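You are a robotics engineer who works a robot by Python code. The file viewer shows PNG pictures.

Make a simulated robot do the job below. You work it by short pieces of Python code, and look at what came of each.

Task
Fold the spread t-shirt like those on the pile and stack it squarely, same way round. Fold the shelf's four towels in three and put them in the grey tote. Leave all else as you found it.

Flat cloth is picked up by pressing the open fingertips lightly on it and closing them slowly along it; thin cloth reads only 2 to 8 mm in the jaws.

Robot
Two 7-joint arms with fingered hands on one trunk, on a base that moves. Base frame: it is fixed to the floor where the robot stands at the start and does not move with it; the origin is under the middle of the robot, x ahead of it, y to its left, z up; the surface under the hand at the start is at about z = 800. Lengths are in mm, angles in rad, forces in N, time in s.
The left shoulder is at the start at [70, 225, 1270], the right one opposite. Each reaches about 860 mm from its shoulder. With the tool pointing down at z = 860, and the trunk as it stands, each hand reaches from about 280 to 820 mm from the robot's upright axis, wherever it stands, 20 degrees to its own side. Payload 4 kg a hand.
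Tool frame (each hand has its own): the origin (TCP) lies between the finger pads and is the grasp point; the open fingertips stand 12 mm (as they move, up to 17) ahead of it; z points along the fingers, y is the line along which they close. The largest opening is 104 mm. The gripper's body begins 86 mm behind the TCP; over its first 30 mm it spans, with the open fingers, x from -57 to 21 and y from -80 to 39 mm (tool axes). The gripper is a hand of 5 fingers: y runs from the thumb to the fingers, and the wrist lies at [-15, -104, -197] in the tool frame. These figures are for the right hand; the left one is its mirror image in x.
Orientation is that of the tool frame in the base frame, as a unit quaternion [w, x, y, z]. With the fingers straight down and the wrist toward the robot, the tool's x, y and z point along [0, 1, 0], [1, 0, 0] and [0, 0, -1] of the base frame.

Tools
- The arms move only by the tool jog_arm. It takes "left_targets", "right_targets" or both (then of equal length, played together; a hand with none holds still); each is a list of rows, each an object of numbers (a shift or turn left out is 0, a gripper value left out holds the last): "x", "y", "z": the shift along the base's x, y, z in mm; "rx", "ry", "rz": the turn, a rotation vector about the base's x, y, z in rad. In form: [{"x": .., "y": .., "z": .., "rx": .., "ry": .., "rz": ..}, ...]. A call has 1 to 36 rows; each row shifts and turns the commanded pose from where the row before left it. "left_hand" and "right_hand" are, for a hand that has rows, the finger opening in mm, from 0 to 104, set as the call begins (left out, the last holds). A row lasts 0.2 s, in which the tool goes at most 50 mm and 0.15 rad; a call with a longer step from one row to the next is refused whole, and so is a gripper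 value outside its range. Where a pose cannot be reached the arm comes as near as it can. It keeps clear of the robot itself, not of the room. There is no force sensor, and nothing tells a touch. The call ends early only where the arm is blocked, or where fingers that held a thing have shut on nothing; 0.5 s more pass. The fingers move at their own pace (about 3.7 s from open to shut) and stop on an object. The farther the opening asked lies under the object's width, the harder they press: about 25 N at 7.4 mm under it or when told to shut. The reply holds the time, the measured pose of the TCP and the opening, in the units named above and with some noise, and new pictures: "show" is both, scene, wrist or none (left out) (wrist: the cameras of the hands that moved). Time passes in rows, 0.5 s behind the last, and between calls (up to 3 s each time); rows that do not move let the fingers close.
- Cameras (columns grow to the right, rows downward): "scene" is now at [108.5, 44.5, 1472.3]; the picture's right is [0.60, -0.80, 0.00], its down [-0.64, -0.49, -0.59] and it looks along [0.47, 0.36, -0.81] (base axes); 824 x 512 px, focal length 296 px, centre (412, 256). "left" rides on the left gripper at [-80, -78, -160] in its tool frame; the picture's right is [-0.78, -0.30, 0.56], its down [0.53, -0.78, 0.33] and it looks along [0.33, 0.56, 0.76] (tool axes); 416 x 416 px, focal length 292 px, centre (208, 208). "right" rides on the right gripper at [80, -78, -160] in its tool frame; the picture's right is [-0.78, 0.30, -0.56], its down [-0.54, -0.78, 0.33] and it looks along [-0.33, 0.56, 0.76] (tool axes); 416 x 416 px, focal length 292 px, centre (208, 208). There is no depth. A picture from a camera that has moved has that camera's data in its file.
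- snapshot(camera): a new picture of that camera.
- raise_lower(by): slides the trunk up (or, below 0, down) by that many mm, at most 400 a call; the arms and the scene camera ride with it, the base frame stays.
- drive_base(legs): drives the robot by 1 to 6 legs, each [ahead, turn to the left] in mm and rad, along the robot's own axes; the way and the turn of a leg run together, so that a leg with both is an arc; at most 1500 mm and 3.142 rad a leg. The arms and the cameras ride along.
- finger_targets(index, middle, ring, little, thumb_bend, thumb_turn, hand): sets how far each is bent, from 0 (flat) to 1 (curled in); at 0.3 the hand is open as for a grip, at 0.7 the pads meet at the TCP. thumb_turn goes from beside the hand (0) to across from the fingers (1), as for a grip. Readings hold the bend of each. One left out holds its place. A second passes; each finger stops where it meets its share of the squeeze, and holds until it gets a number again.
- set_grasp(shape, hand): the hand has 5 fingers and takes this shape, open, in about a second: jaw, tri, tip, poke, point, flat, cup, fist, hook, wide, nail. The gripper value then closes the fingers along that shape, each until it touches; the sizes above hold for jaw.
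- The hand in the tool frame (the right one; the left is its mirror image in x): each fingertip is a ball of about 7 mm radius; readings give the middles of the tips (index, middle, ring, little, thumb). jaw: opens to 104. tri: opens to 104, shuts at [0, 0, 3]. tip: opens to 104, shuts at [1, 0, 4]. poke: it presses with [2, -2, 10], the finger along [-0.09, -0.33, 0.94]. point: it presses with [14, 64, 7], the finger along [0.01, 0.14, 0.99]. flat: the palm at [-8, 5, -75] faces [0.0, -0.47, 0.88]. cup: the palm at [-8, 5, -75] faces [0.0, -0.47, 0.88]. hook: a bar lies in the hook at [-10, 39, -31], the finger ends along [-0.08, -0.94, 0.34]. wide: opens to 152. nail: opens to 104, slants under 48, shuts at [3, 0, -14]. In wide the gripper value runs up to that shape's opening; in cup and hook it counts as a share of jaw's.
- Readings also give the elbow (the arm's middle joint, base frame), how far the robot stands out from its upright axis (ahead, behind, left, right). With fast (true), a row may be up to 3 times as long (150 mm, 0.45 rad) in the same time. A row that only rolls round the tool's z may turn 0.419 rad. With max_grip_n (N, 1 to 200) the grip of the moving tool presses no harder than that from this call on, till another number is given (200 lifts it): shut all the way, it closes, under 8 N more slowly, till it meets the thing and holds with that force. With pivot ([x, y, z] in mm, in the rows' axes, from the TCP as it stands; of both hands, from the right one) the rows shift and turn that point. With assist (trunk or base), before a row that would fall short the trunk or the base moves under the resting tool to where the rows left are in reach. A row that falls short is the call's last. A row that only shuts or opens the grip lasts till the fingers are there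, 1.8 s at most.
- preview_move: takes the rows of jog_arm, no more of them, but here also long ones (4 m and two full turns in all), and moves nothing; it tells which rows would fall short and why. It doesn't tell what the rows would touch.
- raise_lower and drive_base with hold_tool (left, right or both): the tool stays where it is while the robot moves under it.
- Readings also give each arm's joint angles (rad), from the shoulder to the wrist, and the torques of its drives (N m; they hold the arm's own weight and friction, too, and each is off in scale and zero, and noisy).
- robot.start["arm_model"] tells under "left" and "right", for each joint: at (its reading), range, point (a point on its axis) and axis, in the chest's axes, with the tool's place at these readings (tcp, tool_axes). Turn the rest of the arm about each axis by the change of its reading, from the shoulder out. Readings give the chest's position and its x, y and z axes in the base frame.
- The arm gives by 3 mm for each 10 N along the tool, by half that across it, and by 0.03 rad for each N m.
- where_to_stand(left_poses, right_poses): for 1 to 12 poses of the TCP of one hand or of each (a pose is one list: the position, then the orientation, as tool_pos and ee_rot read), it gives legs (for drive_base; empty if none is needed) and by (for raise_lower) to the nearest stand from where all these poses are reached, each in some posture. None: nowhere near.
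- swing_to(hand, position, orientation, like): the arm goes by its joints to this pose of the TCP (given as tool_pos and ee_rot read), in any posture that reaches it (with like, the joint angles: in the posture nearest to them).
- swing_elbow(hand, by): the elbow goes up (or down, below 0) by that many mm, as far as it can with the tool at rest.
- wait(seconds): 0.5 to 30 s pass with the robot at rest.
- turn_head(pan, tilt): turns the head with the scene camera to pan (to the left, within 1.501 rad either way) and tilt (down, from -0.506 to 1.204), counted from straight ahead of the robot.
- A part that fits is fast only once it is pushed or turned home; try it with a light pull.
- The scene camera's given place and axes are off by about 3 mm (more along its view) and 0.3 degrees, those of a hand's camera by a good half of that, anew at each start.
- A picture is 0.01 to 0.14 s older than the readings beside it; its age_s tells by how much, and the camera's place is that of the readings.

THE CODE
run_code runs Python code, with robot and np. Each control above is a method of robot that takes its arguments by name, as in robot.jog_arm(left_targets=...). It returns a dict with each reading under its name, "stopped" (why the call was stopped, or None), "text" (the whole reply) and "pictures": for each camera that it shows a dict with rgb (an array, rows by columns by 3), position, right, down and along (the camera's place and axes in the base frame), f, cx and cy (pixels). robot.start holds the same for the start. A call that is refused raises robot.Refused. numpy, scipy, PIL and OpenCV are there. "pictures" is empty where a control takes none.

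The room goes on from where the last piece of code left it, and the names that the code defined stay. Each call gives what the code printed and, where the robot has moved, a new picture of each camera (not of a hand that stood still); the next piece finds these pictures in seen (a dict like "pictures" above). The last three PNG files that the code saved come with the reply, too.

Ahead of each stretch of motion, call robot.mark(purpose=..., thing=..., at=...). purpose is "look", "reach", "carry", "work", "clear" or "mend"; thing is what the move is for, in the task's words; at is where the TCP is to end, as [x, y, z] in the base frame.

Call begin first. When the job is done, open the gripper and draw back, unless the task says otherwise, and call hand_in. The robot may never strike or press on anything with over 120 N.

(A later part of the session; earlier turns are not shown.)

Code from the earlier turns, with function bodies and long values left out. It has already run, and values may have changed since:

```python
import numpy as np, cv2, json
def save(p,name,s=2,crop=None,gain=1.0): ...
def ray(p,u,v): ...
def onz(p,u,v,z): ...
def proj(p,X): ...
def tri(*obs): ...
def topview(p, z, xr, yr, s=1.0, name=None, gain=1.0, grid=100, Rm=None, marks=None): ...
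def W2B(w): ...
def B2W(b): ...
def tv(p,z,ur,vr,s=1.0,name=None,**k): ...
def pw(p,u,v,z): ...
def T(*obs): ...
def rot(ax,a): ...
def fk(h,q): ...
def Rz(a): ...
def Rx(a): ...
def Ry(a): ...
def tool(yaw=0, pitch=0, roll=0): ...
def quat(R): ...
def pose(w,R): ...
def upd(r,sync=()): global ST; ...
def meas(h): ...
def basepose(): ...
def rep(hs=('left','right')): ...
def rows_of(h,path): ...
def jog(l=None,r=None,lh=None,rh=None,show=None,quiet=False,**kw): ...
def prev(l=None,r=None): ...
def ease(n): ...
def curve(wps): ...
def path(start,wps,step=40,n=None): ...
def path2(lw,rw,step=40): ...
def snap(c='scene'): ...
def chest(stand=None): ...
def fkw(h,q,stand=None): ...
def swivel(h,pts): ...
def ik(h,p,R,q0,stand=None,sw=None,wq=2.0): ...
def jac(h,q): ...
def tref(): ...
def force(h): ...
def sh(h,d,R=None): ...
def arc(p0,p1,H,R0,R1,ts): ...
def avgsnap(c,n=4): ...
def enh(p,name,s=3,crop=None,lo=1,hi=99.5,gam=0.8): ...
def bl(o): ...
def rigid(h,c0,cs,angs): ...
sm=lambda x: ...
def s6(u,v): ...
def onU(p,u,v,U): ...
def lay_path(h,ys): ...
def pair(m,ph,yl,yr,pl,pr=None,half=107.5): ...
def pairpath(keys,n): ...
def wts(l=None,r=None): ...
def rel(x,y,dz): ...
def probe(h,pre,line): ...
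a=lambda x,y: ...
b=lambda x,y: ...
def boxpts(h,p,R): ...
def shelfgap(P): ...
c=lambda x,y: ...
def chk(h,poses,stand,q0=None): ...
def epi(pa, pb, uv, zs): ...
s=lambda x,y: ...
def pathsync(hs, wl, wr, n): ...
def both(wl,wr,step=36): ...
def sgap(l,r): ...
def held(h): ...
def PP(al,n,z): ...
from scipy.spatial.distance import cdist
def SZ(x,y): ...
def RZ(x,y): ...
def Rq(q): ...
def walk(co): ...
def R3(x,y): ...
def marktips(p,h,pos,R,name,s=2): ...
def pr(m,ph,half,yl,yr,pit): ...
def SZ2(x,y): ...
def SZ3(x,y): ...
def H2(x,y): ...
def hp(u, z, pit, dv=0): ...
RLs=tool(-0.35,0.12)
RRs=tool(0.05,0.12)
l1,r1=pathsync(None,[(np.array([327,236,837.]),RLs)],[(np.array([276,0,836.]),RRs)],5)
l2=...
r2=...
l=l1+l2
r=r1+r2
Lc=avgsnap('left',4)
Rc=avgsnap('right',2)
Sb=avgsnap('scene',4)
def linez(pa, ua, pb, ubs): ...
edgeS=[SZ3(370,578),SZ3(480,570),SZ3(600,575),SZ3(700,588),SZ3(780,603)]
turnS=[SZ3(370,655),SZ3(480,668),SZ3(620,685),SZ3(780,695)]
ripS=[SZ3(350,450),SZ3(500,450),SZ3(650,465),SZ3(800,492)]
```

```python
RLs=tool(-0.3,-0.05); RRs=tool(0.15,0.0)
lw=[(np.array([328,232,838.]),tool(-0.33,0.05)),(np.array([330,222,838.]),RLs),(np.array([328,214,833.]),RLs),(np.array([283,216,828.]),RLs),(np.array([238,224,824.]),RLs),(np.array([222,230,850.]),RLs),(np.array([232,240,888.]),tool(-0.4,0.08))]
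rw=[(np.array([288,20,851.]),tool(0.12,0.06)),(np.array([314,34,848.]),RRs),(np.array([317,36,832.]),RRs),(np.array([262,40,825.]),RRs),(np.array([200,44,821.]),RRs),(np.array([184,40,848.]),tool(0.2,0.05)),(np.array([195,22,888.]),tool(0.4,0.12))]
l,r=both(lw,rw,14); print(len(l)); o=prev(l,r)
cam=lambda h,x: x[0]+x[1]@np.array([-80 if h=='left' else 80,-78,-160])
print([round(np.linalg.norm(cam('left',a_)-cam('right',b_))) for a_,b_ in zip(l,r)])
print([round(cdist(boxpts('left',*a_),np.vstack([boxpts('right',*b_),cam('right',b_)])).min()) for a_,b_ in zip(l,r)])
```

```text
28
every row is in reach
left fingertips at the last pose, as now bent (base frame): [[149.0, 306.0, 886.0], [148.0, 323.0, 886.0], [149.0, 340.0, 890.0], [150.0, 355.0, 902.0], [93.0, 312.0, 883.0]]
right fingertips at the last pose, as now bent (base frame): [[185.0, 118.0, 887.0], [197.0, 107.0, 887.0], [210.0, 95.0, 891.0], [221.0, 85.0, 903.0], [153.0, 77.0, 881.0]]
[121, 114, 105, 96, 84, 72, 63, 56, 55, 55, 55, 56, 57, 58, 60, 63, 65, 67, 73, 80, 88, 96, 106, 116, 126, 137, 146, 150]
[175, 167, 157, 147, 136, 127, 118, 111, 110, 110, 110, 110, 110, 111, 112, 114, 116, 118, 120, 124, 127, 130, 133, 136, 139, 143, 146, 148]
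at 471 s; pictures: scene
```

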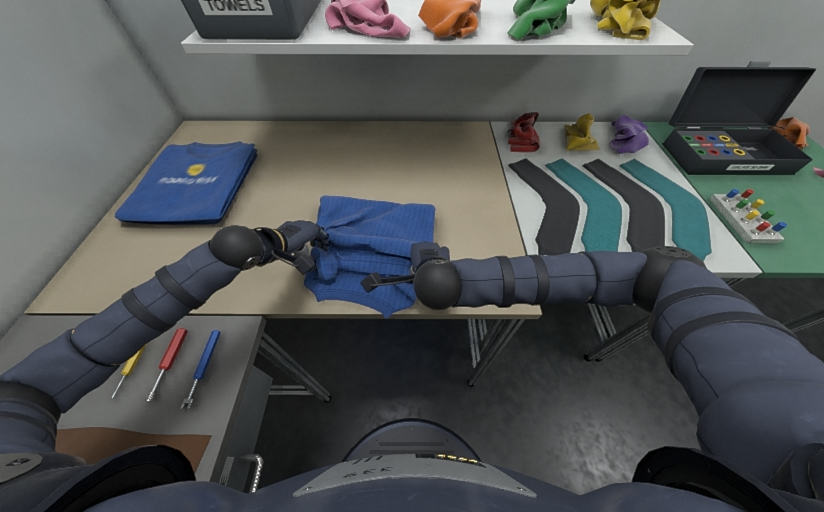

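```python
RLs=tool(-0.45,-0.05); RRs=tool(0.3,0.0)
lw=[(np.array([328,233,838.]),tool(-0.4,0.05)),(np.array([331,226,838.]),RLs),(np.array([329,219,833.]),RLs),(np.array([283,220,828.]),RLs)]
rw=[(np.array([288,16,851.]),tool(0.2,0.06)),(np.array([315,29,848.]),RRs),(np.array([318,31,832.]),RRs),(np.array([264,35,825.]),RRs)]
l,r=both(lw,rw,16); print(len(l)); o=prev(l,r)
g=[round(np.linalg.norm(cam('left',a_)-cam('right',b_))) for a_,b_ in zip(l,r)]; print(g)
if 'every row' in o['text'] and min(g)>70:
    robot.mark(purpose='work',thing='t-shirt hem band',at=list(W2B([238,228,824])))
    o=jog(l,r,lh=48,rh=48)
    Lc=avgsnap('left',4); Rc=avgsnap('right',2); Sb=avgsnap('scene',4)
    enh(Sb,'z.png',6,crop=(280,160,470,335)); enh(Lc,'l.png',2); enh(Rc,'r.png',2)
```

```text
14
every row is in reach
left fingertips at the last pose, as now bent (base frame): [[203.0, 306.0, 822.0], [203.0, 323.0, 822.0], [205.0, 340.0, 826.0], [209.0, 355.0, 838.0], [148.0, 315.0, 826.0]]
right fingertips at the last pose, as now bent (base frame): [[245.0, 156.0, 821.0], [256.0, 143.0, 821.0], [268.0, 131.0, 825.0], [279.0, 120.0, 837.0], [209.0, 118.0, 822.0]]
[124, 124, 123, 122, 120, 115, 108, 102, 94, 93, 92, 91, 92, 92]
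t 474.0 stop None base [-195.13   14.66    0.  ] chest z 1195.4
  left [285.  219.8 829.2] err [ 2.  -0.2  1.2] [ 0.002 -0.006  0.004] w 47.8 elb [ -15.  492. 1013.] q [ 0.48  0.91 -0.78  2.04  0.73 -1.12  0.44] tq [ 7.6  6.1  4.2  3.3  0.2  0.  -0. ]
  right [264.5  34.9 824.8] err [ 0.5 -0.1 -0.2] [ 0.001 -0.001 -0.002] w 47.0 elb [ 154. -320. 1051.] q [ 1.09  0.4  -1.64  1.95  0.44 -1.34  1.38] tq [10.3 -1.   6.9  2.7 -0.6  0.2  0. ]
at 474 s; pictures: scene, right, left, z.png, l.png, r.png
```

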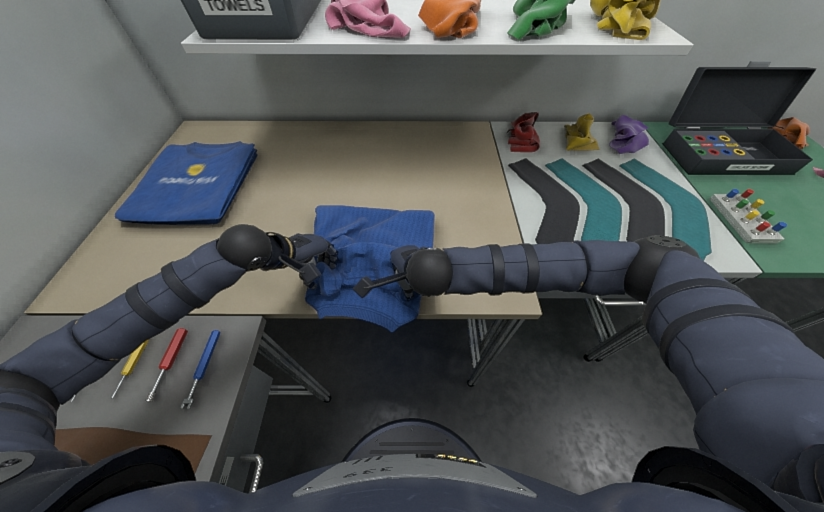

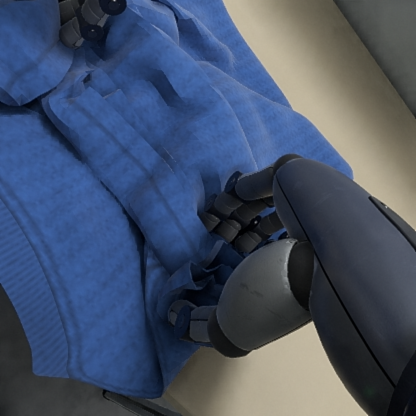

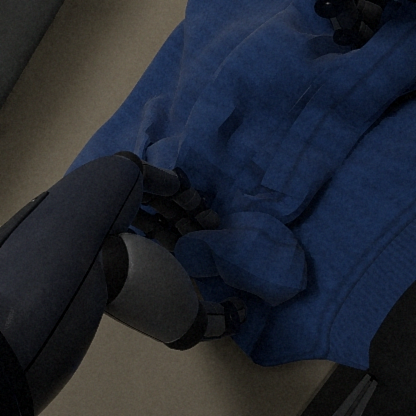

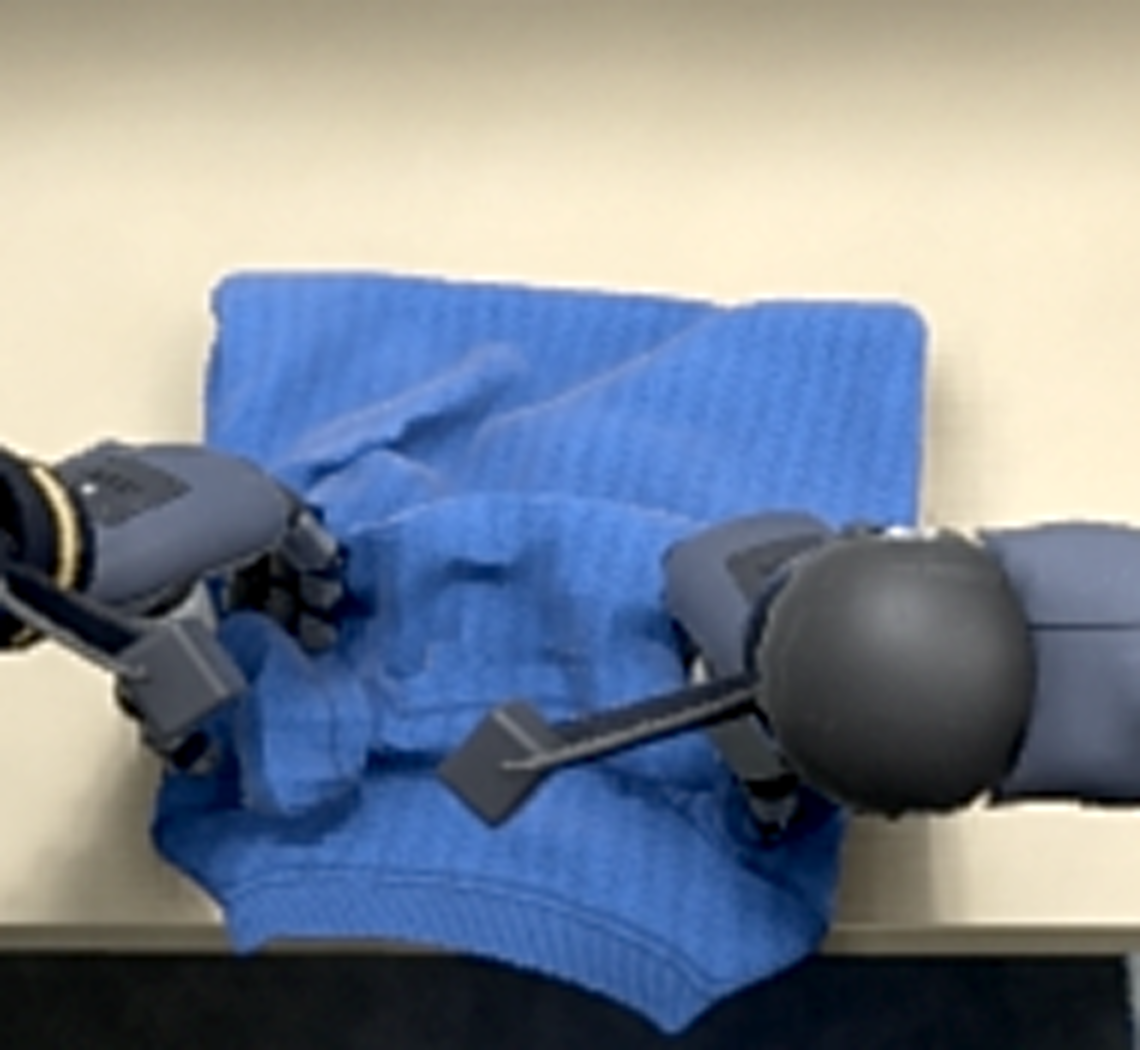

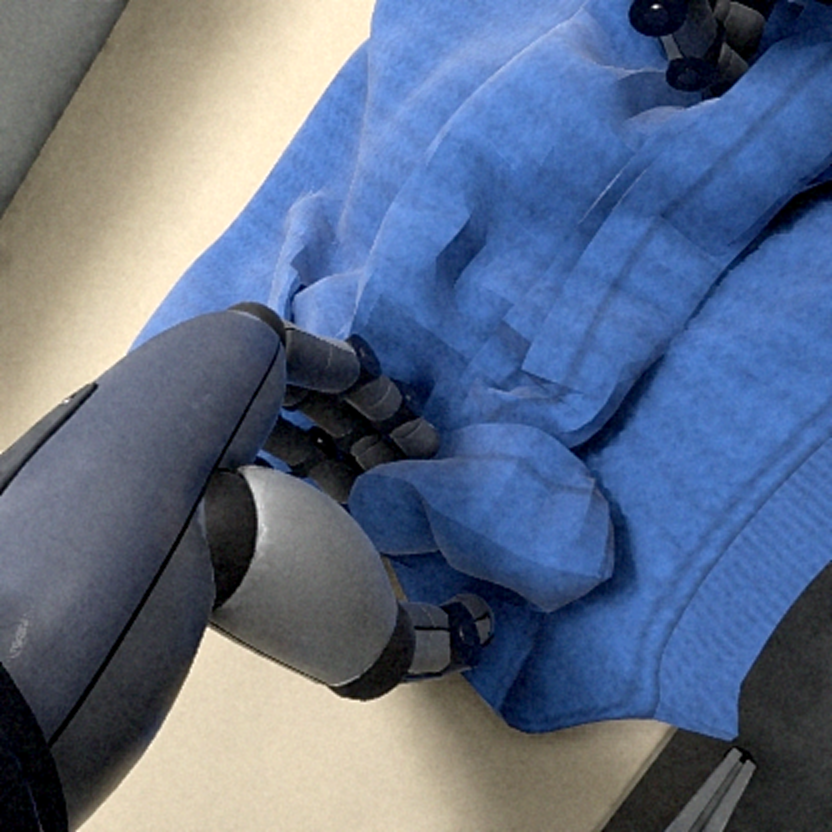

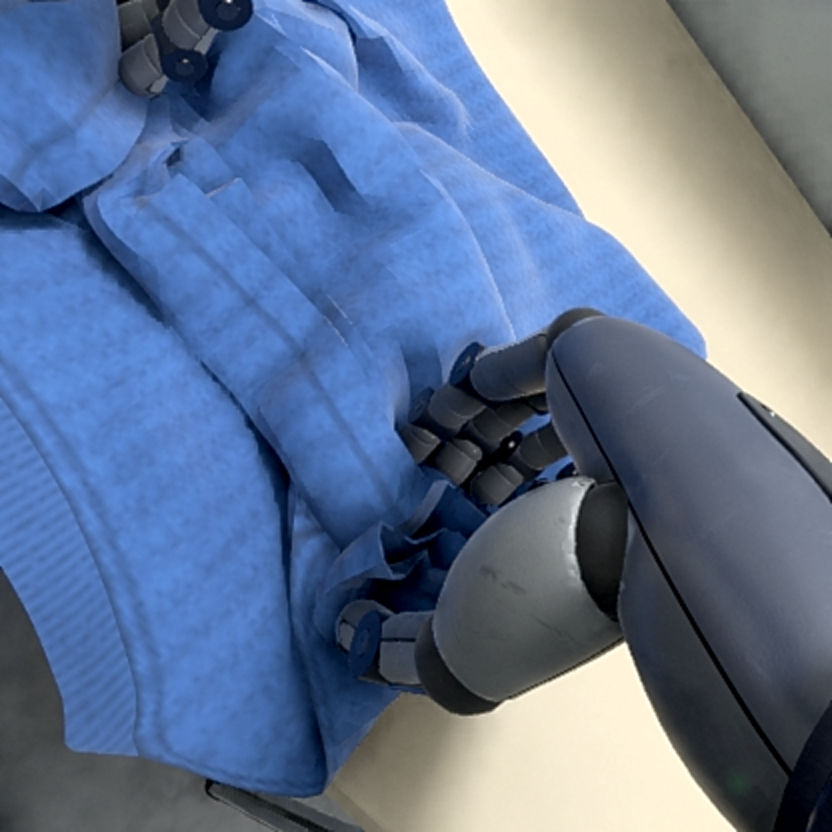

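```python
lw=[(np.array([277,219,838.]),RLs),(np.array([256,220,847.]),RLs),(np.array([230,224,841.]),RLs),(np.array([208,228,832.]),RLs)]
rw=[(np.array([258,35,836.]),RRs),(np.array([238,36,847.]),RRs),(np.array([212,38,840.]),RRs),(np.array([190,40,829.]),RRs)]
l,r=both(lw,rw,13); print(len(l)); o=prev(l,r)
g=[round(np.linalg.norm(cam('left',a_)-cam('right',b_))) for a_,b_ in zip(l,r)]; print(g)
if 'every row' in o['text'] and min(g)>70:
    o=jog(l,r)
    Lc=avgsnap('left',4); Rc=avgsnap('right',2); Sb=avgsnap('scene',4)
    enh(Sb,'z.png',6,crop=(280,170,470,345)); enh(Lc,'l.png',2); enh(Rc,'r.png',2)
```

```text
9
every row is in reach
left fingertips at the last pose, as now bent (base frame): [[133.0, 283.0, 827.0], [135.0, 301.0, 826.0], [136.0, 318.0, 830.0], [139.0, 333.0, 842.0], [72.0, 293.0, 830.0]]
right fingertips at the last pose, as now bent (base frame): [[180.0, 136.0, 825.0], [191.0, 123.0, 825.0], [202.0, 110.0, 829.0], [214.0, 100.0, 841.0], [135.0, 90.0, 826.0]]
[92, 91, 91, 91, 92, 93, 94, 95, 95]
t 476.4 stop None base [-195.13   14.66    0.  ] chest z 1196.1
  left [209.3 228.3 831.9] err [ 1.3  0.3 -0.1] [0.004 0.001 0.004] w 47.8 elb [ -63.  525. 1041.] q [ 0.29  1.08 -0.75  2.28  0.64 -1.08  0.58] tq [ 6.6  7.1  4.4  3.7 -0.2  0.4 -0. ]
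  right [190.3  40.  828.8] err [ 0.3  0.  -0.2] [ 0.004 -0.002  0.001] w 47.0 elb [ 146. -312. 1033.] q [ 1.03  0.38 -1.69  2.14  0.34 -1.53  1.5 ] tq [ 9.6 -0.9  6.3  2.7 -0.6  0.1 -0.1]
at 479 s; pictures: scene, right, left, z.png, l.png, r.png
```

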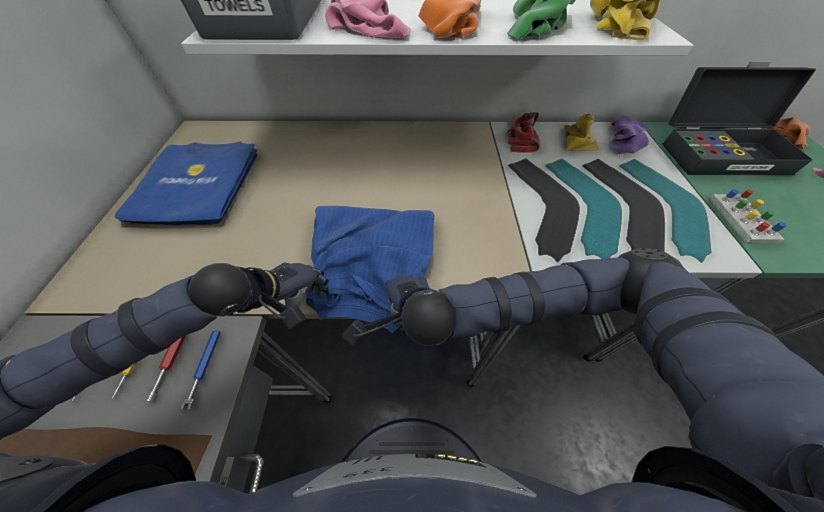

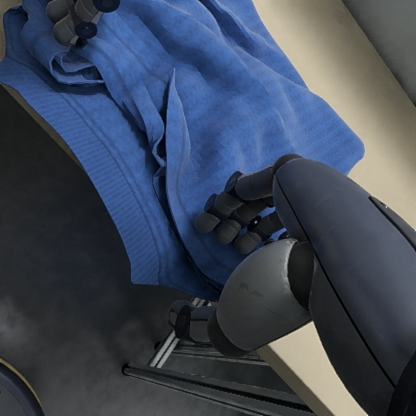

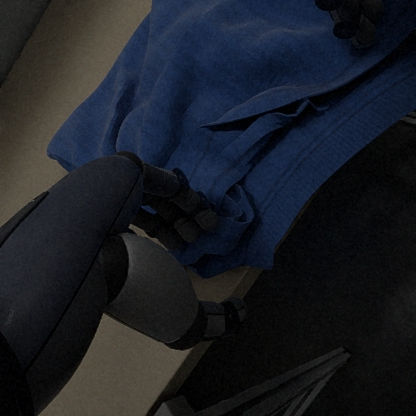

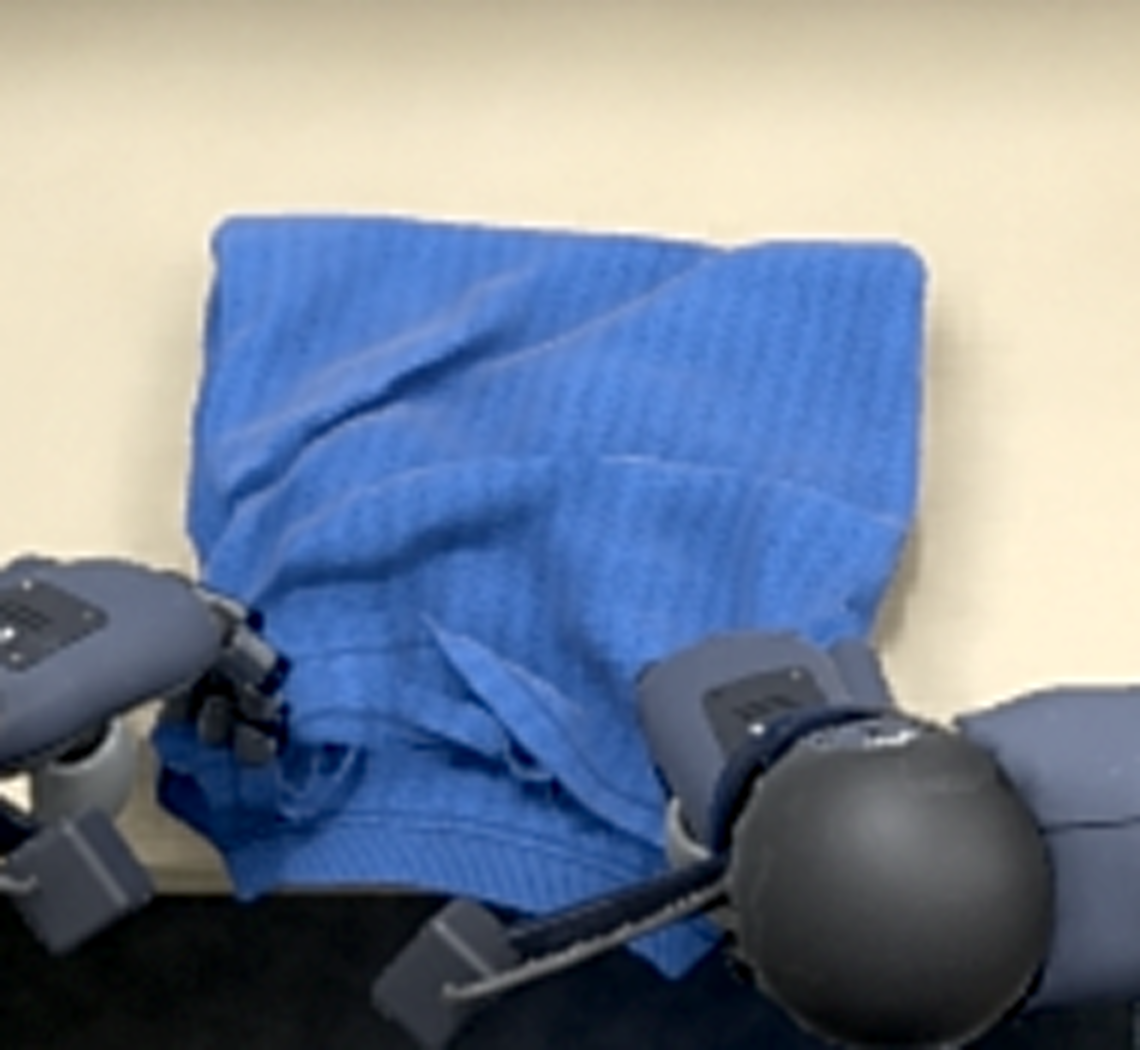

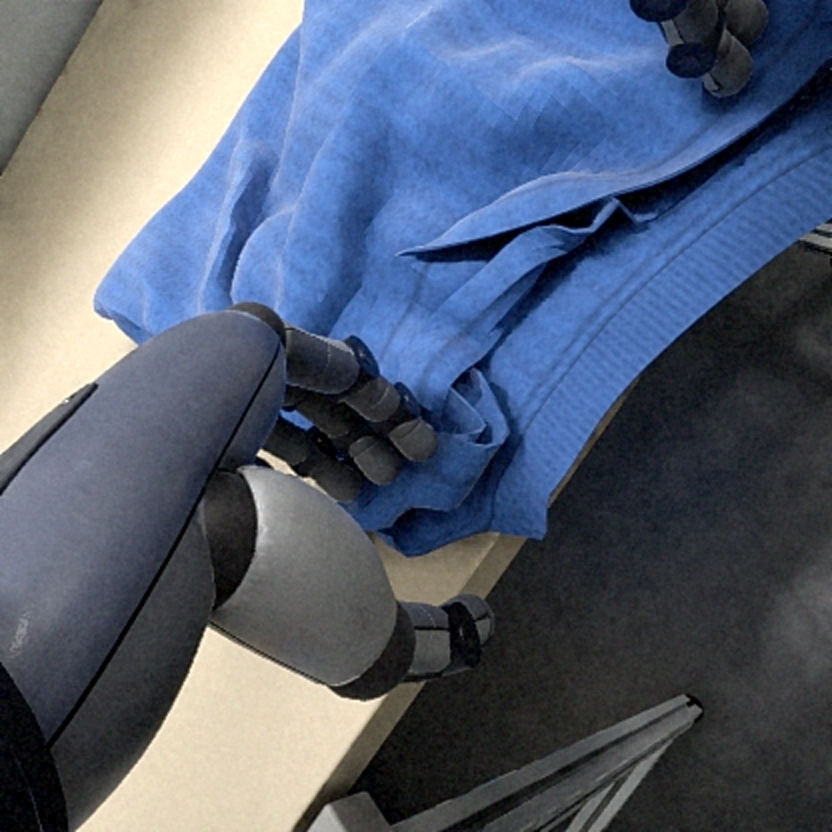

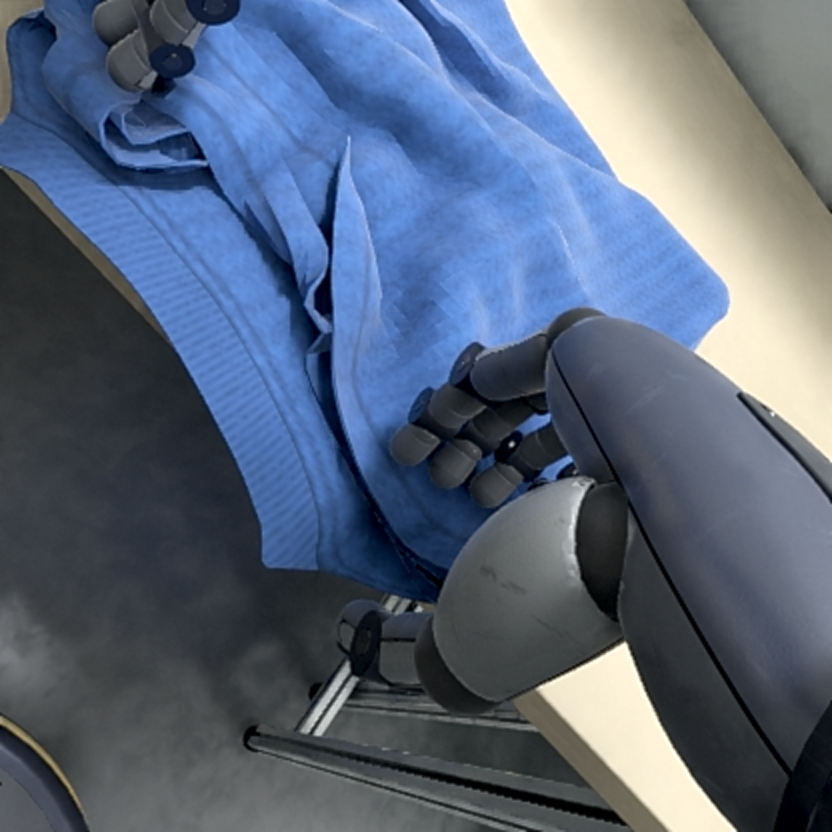

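```python
lw=[(np.array([200,228,850.]),RLs),(np.array([235,215,880.]),tool(-0.5,0.0)),(np.array([268,190,880.]),tool(-0.5,0.0))]
rw=[(np.array([186,38,850.]),RRs),(np.array([240,10,882.]),tool(0.45,0.05)),(np.array([300,-15,885.]),tool(0.55,0.05))]
l,r=both(lw,rw,24); print(len(l)); o=prev(l,r)
g=[round(np.linalg.norm(cam('left',a_)-cam('right',b_))) for a_,b_ in zip(l,r)]; print(g)
if 'every row' in o['text'] and min(g)>70:
    robot.mark(purpose='reach',thing='t-shirt hem band',at=list(W2B([268,170,830])))
    o=jog(l,r,lh=40,rh=40)
    Lc=avgsnap('left',4); Rc=avgsnap('right',2); Sb=avgsnap('scene',4)
    enh(Sb,'z.png',6,crop=(280,170,470,345)); enh(Lc,'l.png',2); enh(Rc,'r.png',2)
```

```text
9
every row is in reach
left fingertips at the last pose, as now bent (base frame): [[204.0, 271.0, 876.0], [207.0, 288.0, 876.0], [208.0, 304.0, 880.0], [211.0, 319.0, 892.0], [142.0, 283.0, 877.0]]
right fingertips at the last pose, as now bent (base frame): [[296.0, 132.0, 882.0], [310.0, 122.0, 882.0], [324.0, 113.0, 886.0], [337.0, 105.0, 898.0], [264.0, 77.0, 880.0]]
[95, 97, 110, 123, 137, 143, 147, 150, 151]
t 484.2 stop None base [-195.13   14.66    0.  ] chest z 1195.3
  left [268.9 189.9 879.3] err [ 0.9 -0.1 -0.7] [0.001 0.004 0.003] w 40.0 elb [  -4.  491. 1017.] q [ 0.52  0.9  -0.75  2.18  0.75 -1.22  0.48] tq [ 9.6  5.5  5.5  3.7 -0.4  0.7  0. ]
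  right [301.5 -14.8 884.4] err [ 1.5  0.2 -0.6] [-0.003 -0.004  0.002] w 41.1 elb [ 141. -388. 1107.] q [ 1.25  0.63 -1.6   2.02  0.66 -1.07  1.03] tq [10.8  0.8  7.6  1.9 -0.6  0.5 -0.1]
at 484 s; pictures: scene, right, left, z.png, l.png, r.png
```

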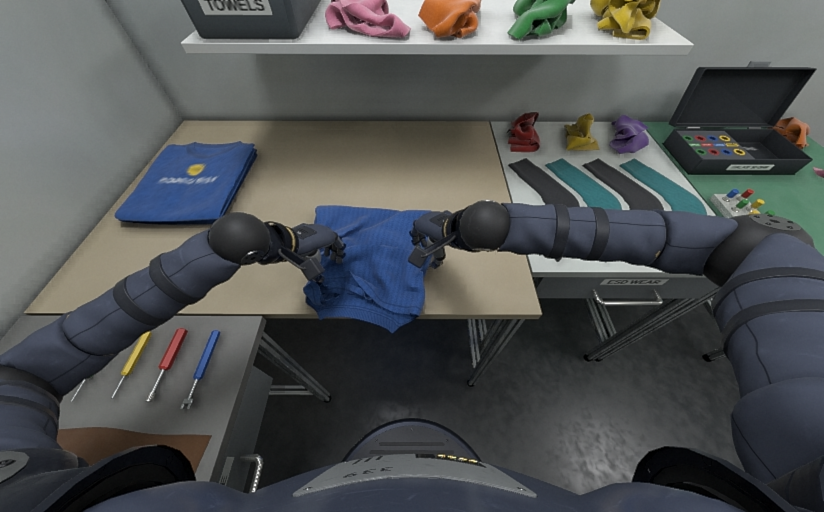

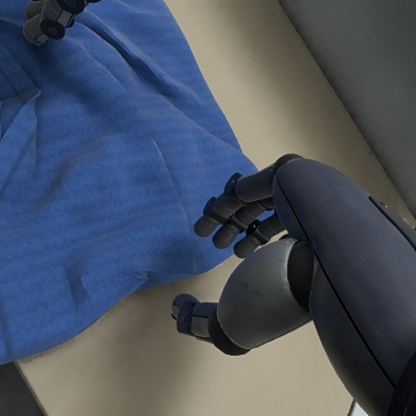

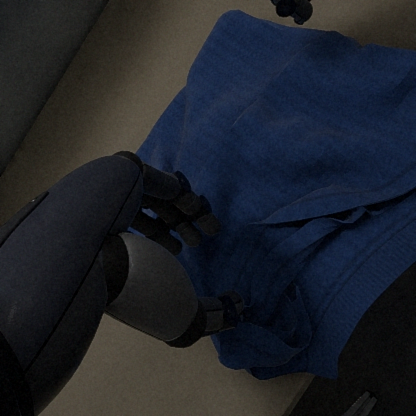

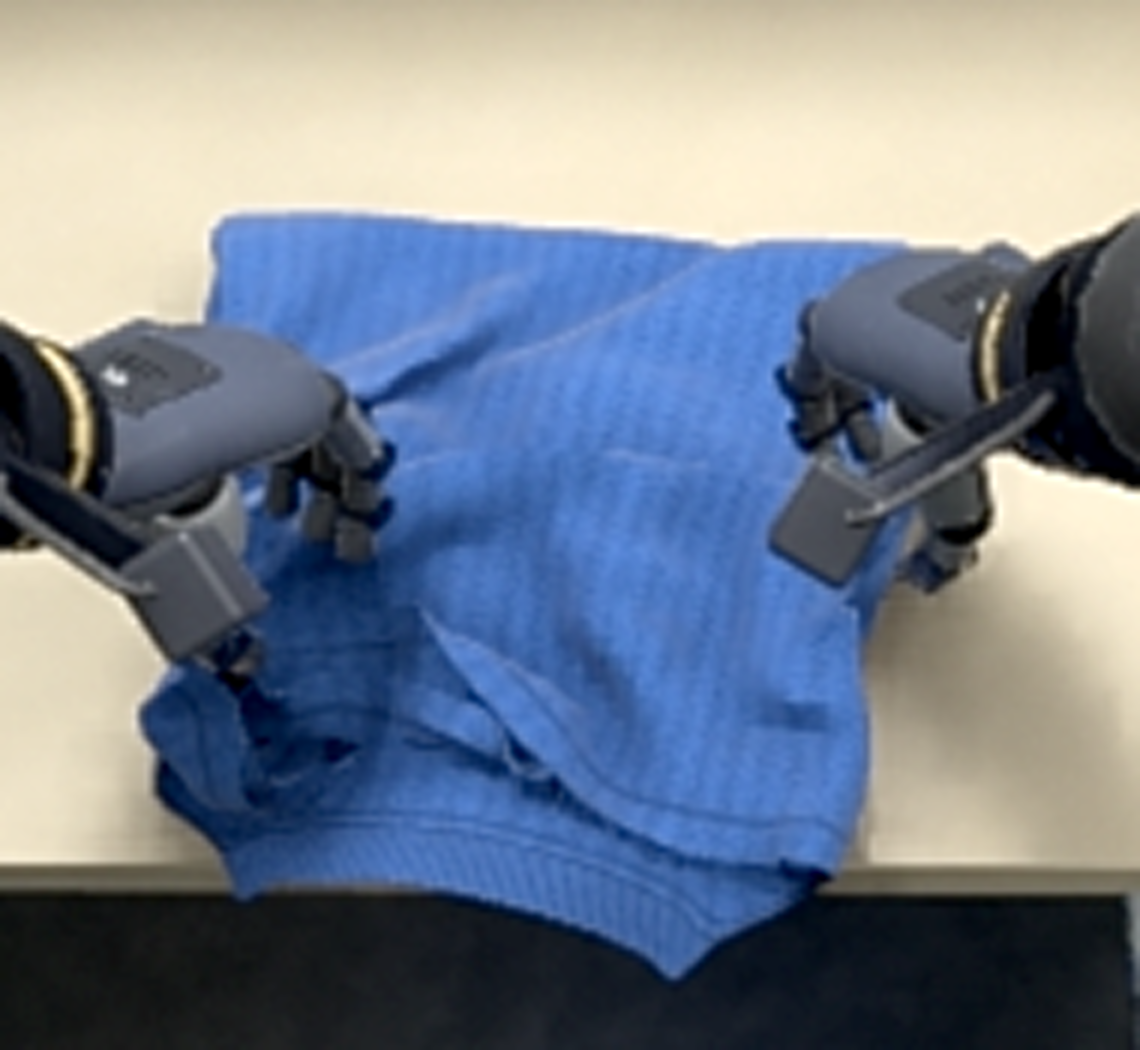

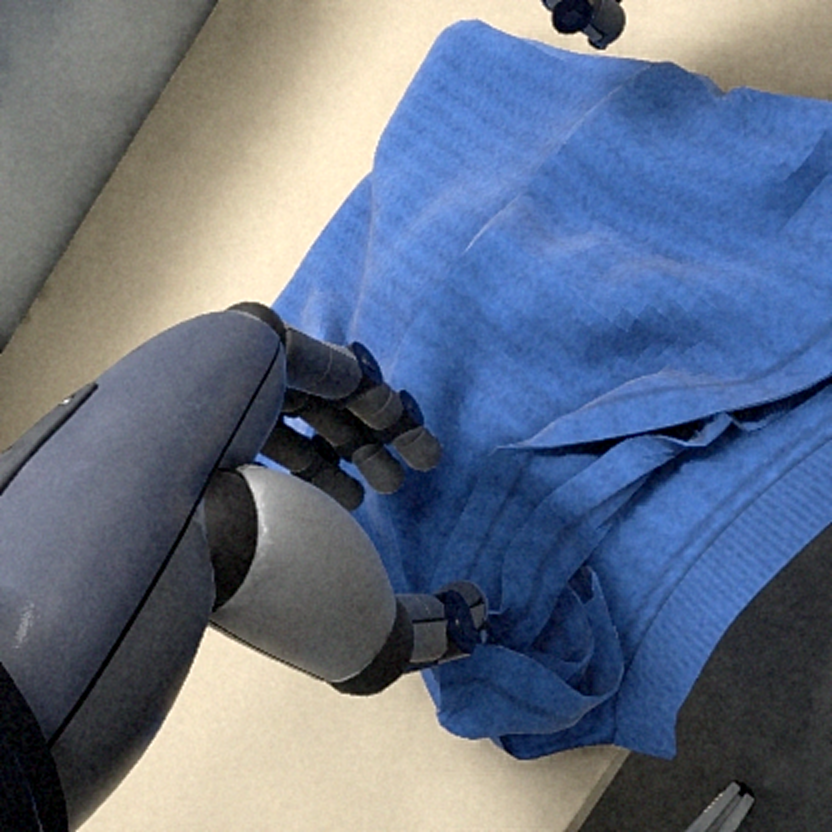

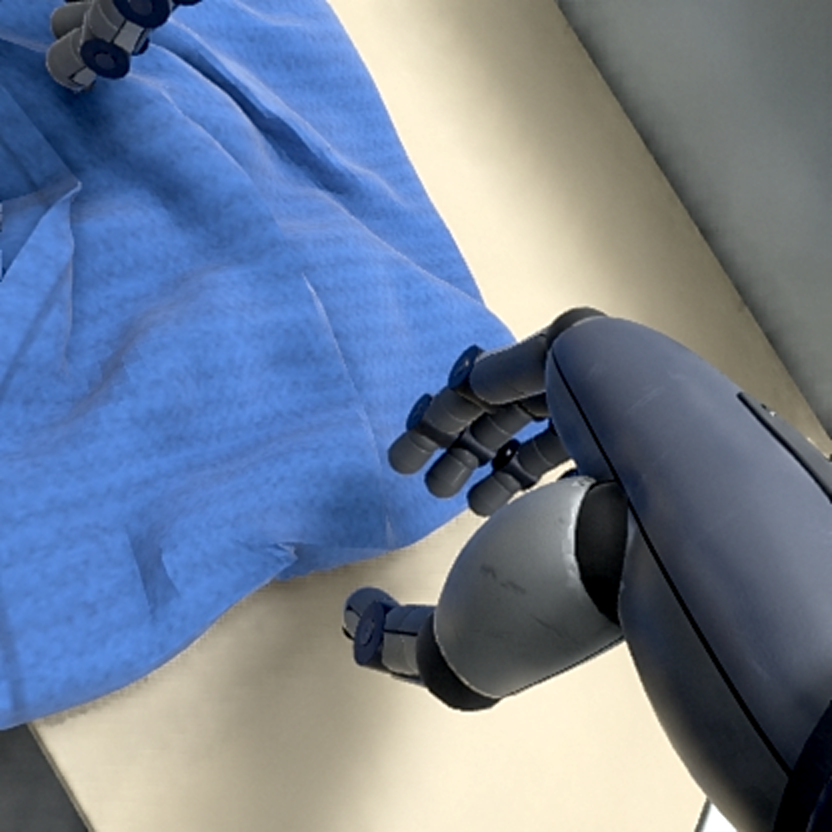

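```python
Lc=avgsnap('left',8); enh(Lc,'l.png',6,crop=(190,170,400,400)); Sb=avgsnap('scene',6); enh(Sb,'z.png',12,crop=(295,255,390,330))
def SZ4(x,y): return (280+(x+.5)/6-.5,170+(y+.5)/6-.5)
print(T((Sb,*SZ4(420,612)),(Lc,*H2(505,447)),(Rc,*H2(79,186))))
```

```text
(array([286.3, 155.4, 837.5]), [0.1, 1.0, 1.0])
at 484 s; pictures: l.png, z.png
```

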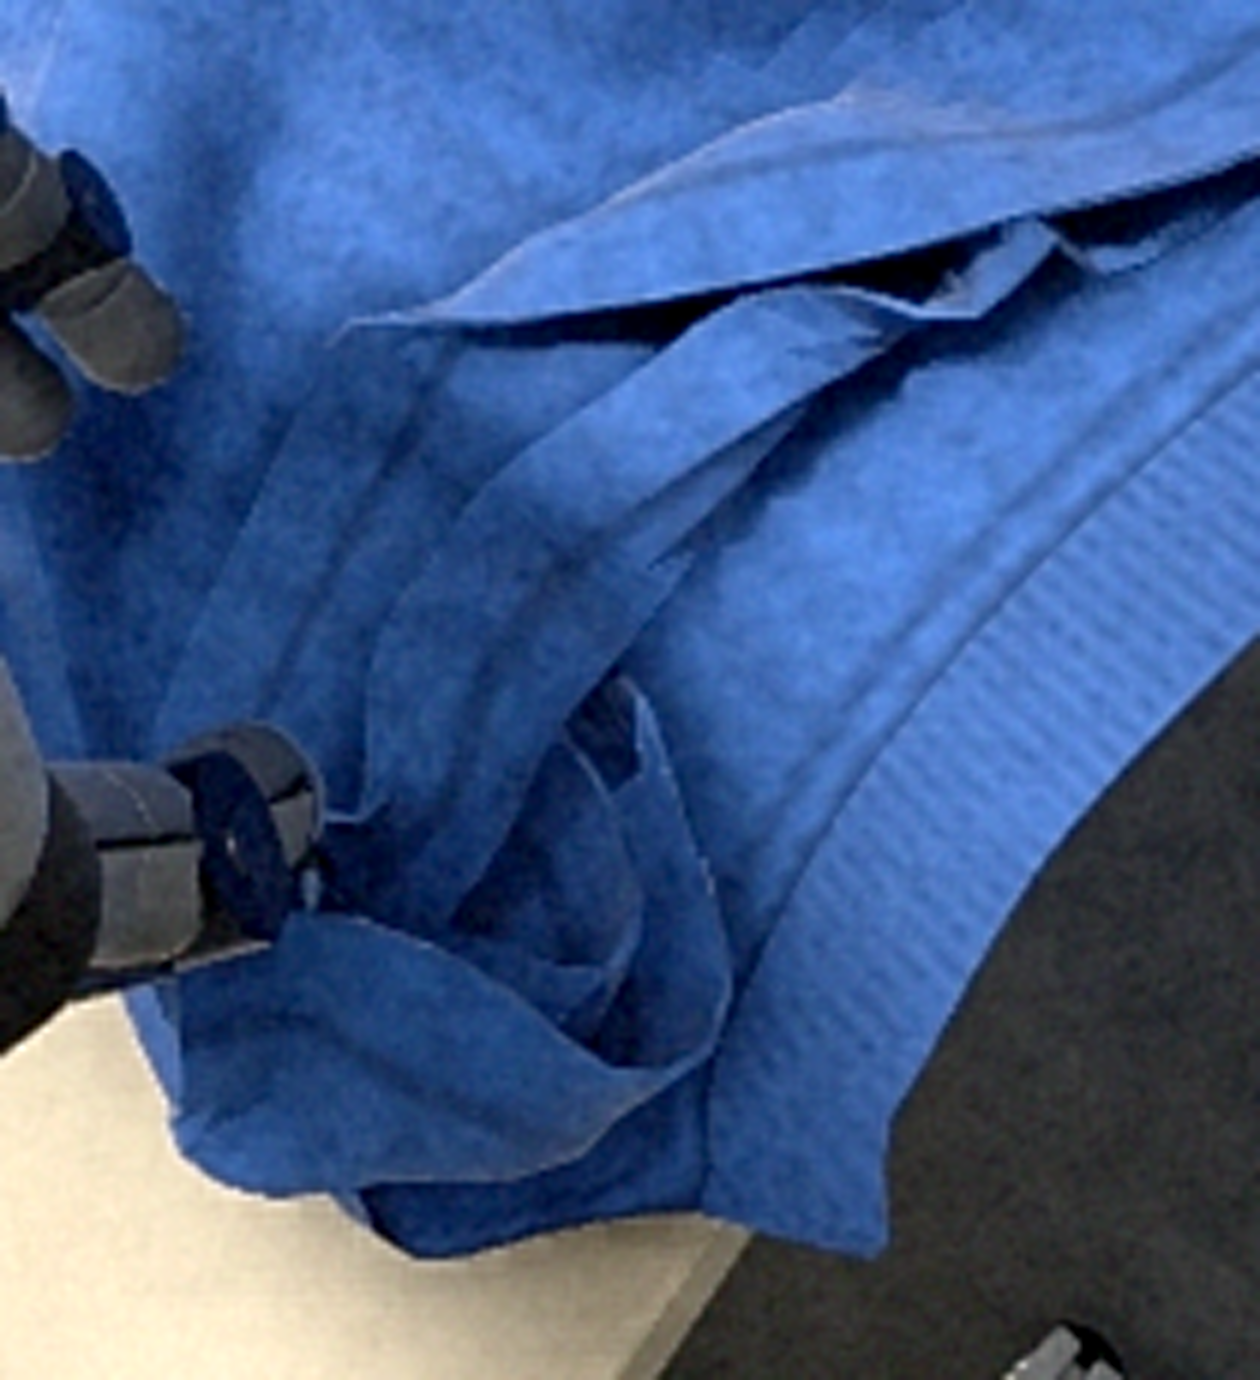

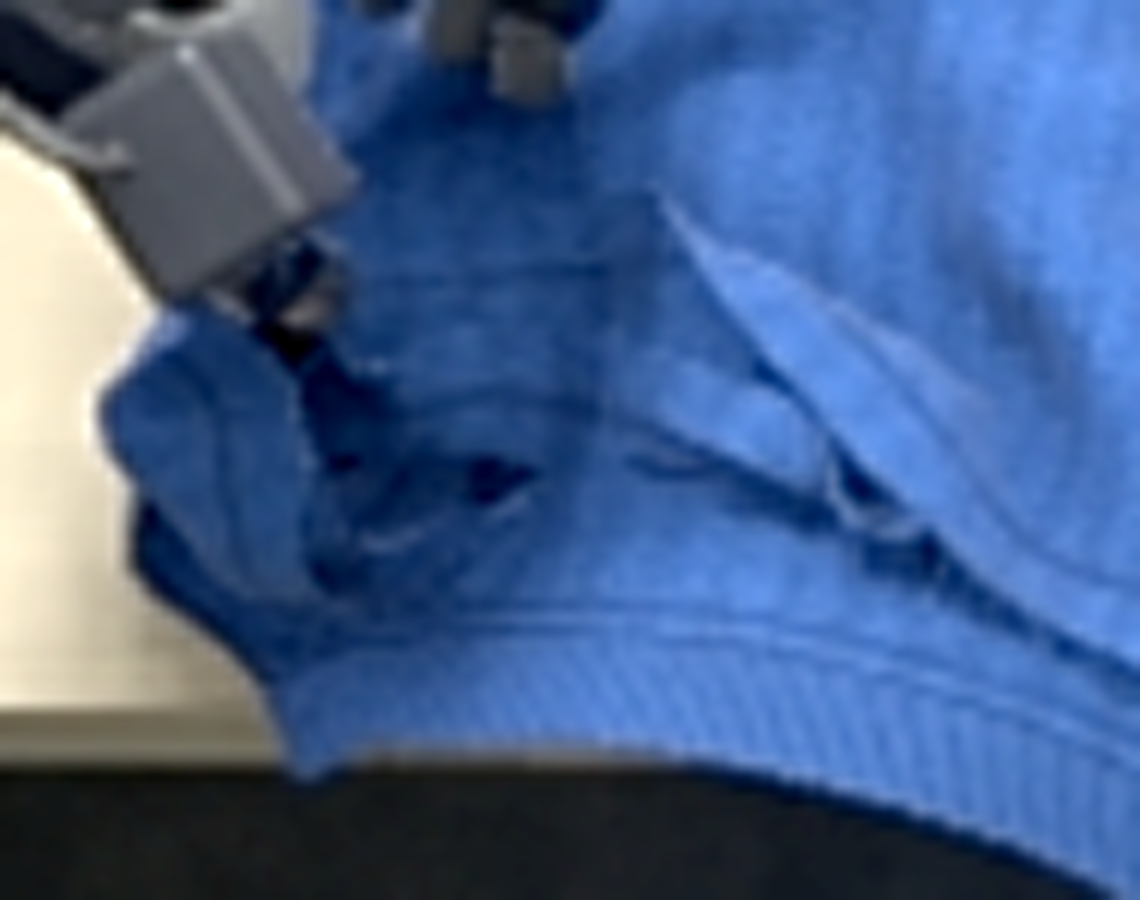

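```python
RLz=tool(-0.9,-0.15); RRp=tool(0.5,0.0)
yv=np.array([np.cos(-0.9),np.sin(-0.9),0])
def tipL(u,v,z): return np.array([u,v,z])-RLz@np.array([2,17,4])
lw=[(tipL(290,135,868),tool(-0.8,-0.1)),(tipL(291,126,852),RLz),(tipL(289,127,840),RLz)]
rw=[(np.array([375,0,872.]),tool(0.52,0.02)),(np.array([400,5,845.]),RRp),(np.array([400,5,818.]),RRp)]
l,r=both(lw,rw,14); n1=len(l)
l2=path(l[-1],[(tipL(270,165,837),RLz),(tipL(246,200,832),RLz),(tipL(214,226,826),RLz),(tipL(200,235,850),RLz),(np.array([225,255,880.]),tool(-0.7,0))],16)
print(n1,len(l2)); o=prev(l+l2,r)
if 'every row' in o['text']:
    robot.mark(purpose='work',thing='t-shirt hem band',at=list(W2B(tipL(214,226,826))))
    o=jog(l,r,lh=20,rh=0)
    o=jog(l2,None)
    Lc=avgsnap('left',6); Sb=avgsnap('scene',4)
    enh(Sb,'z.png',6,crop=(280,170,470,345)); enh(Lc,'l.png',2.5)
```

```text
15 17
every row is in reach
left fingertips at the last pose, as now bent (base frame): [[133.0, 309.0, 876.0], [138.0, 326.0, 876.0], [143.0, 342.0, 880.0], [150.0, 355.0, 892.0], [82.0, 331.0, 877.0]]
right fingertips at the last pose, as now bent (base frame): [[379.0, 185.0, 814.0], [393.0, 175.0, 814.0], [407.0, 165.0, 818.0], [419.0, 157.0, 830.0], [350.0, 139.0, 816.0]]
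t 487.7 stop None base [-195.13   14.66    0.  ] chest z 1196.6
  left [277.8 138.8 845.9] err [ 0.5  0.3 -0.6] [ 0.003 -0.     0.004] w 19.8 elb [  51.  444. 1004.] q [ 0.7   0.71 -0.92  1.94  0.96 -1.28  0.05] tq [11.4  3.9  5.8  4.3 -0.1  0.6  0. ]
  right [401.4   5.6 819.1] err [1.4 0.6 1.1] [ 0.002 -0.004 -0.001] w 0.0 elb [ 169. -322. 1088.] q [ 1.22  0.41 -1.62  1.48  0.78 -0.86  0.85] tq [11.6 -0.3  6.5  1.2 -0.2  0.5 -0.1]
t 491.6 stop None base [-195.13   14.66    0.  ] chest z 1196.5
  left [226.1 255.3 879.4] err [ 1.1  0.3 -0.6] [-0.     0.002  0.   ] w 20.0 elb [ -67.  550. 1097.] q [ 0.4   1.25 -0.7   2.22  1.07 -0.89  0.16] tq [ 7.4  8.5  5.8  2.8 -0.2  0.6  0. ]
at 494 s; pictures: scene, right, left, z.png, l.png
```

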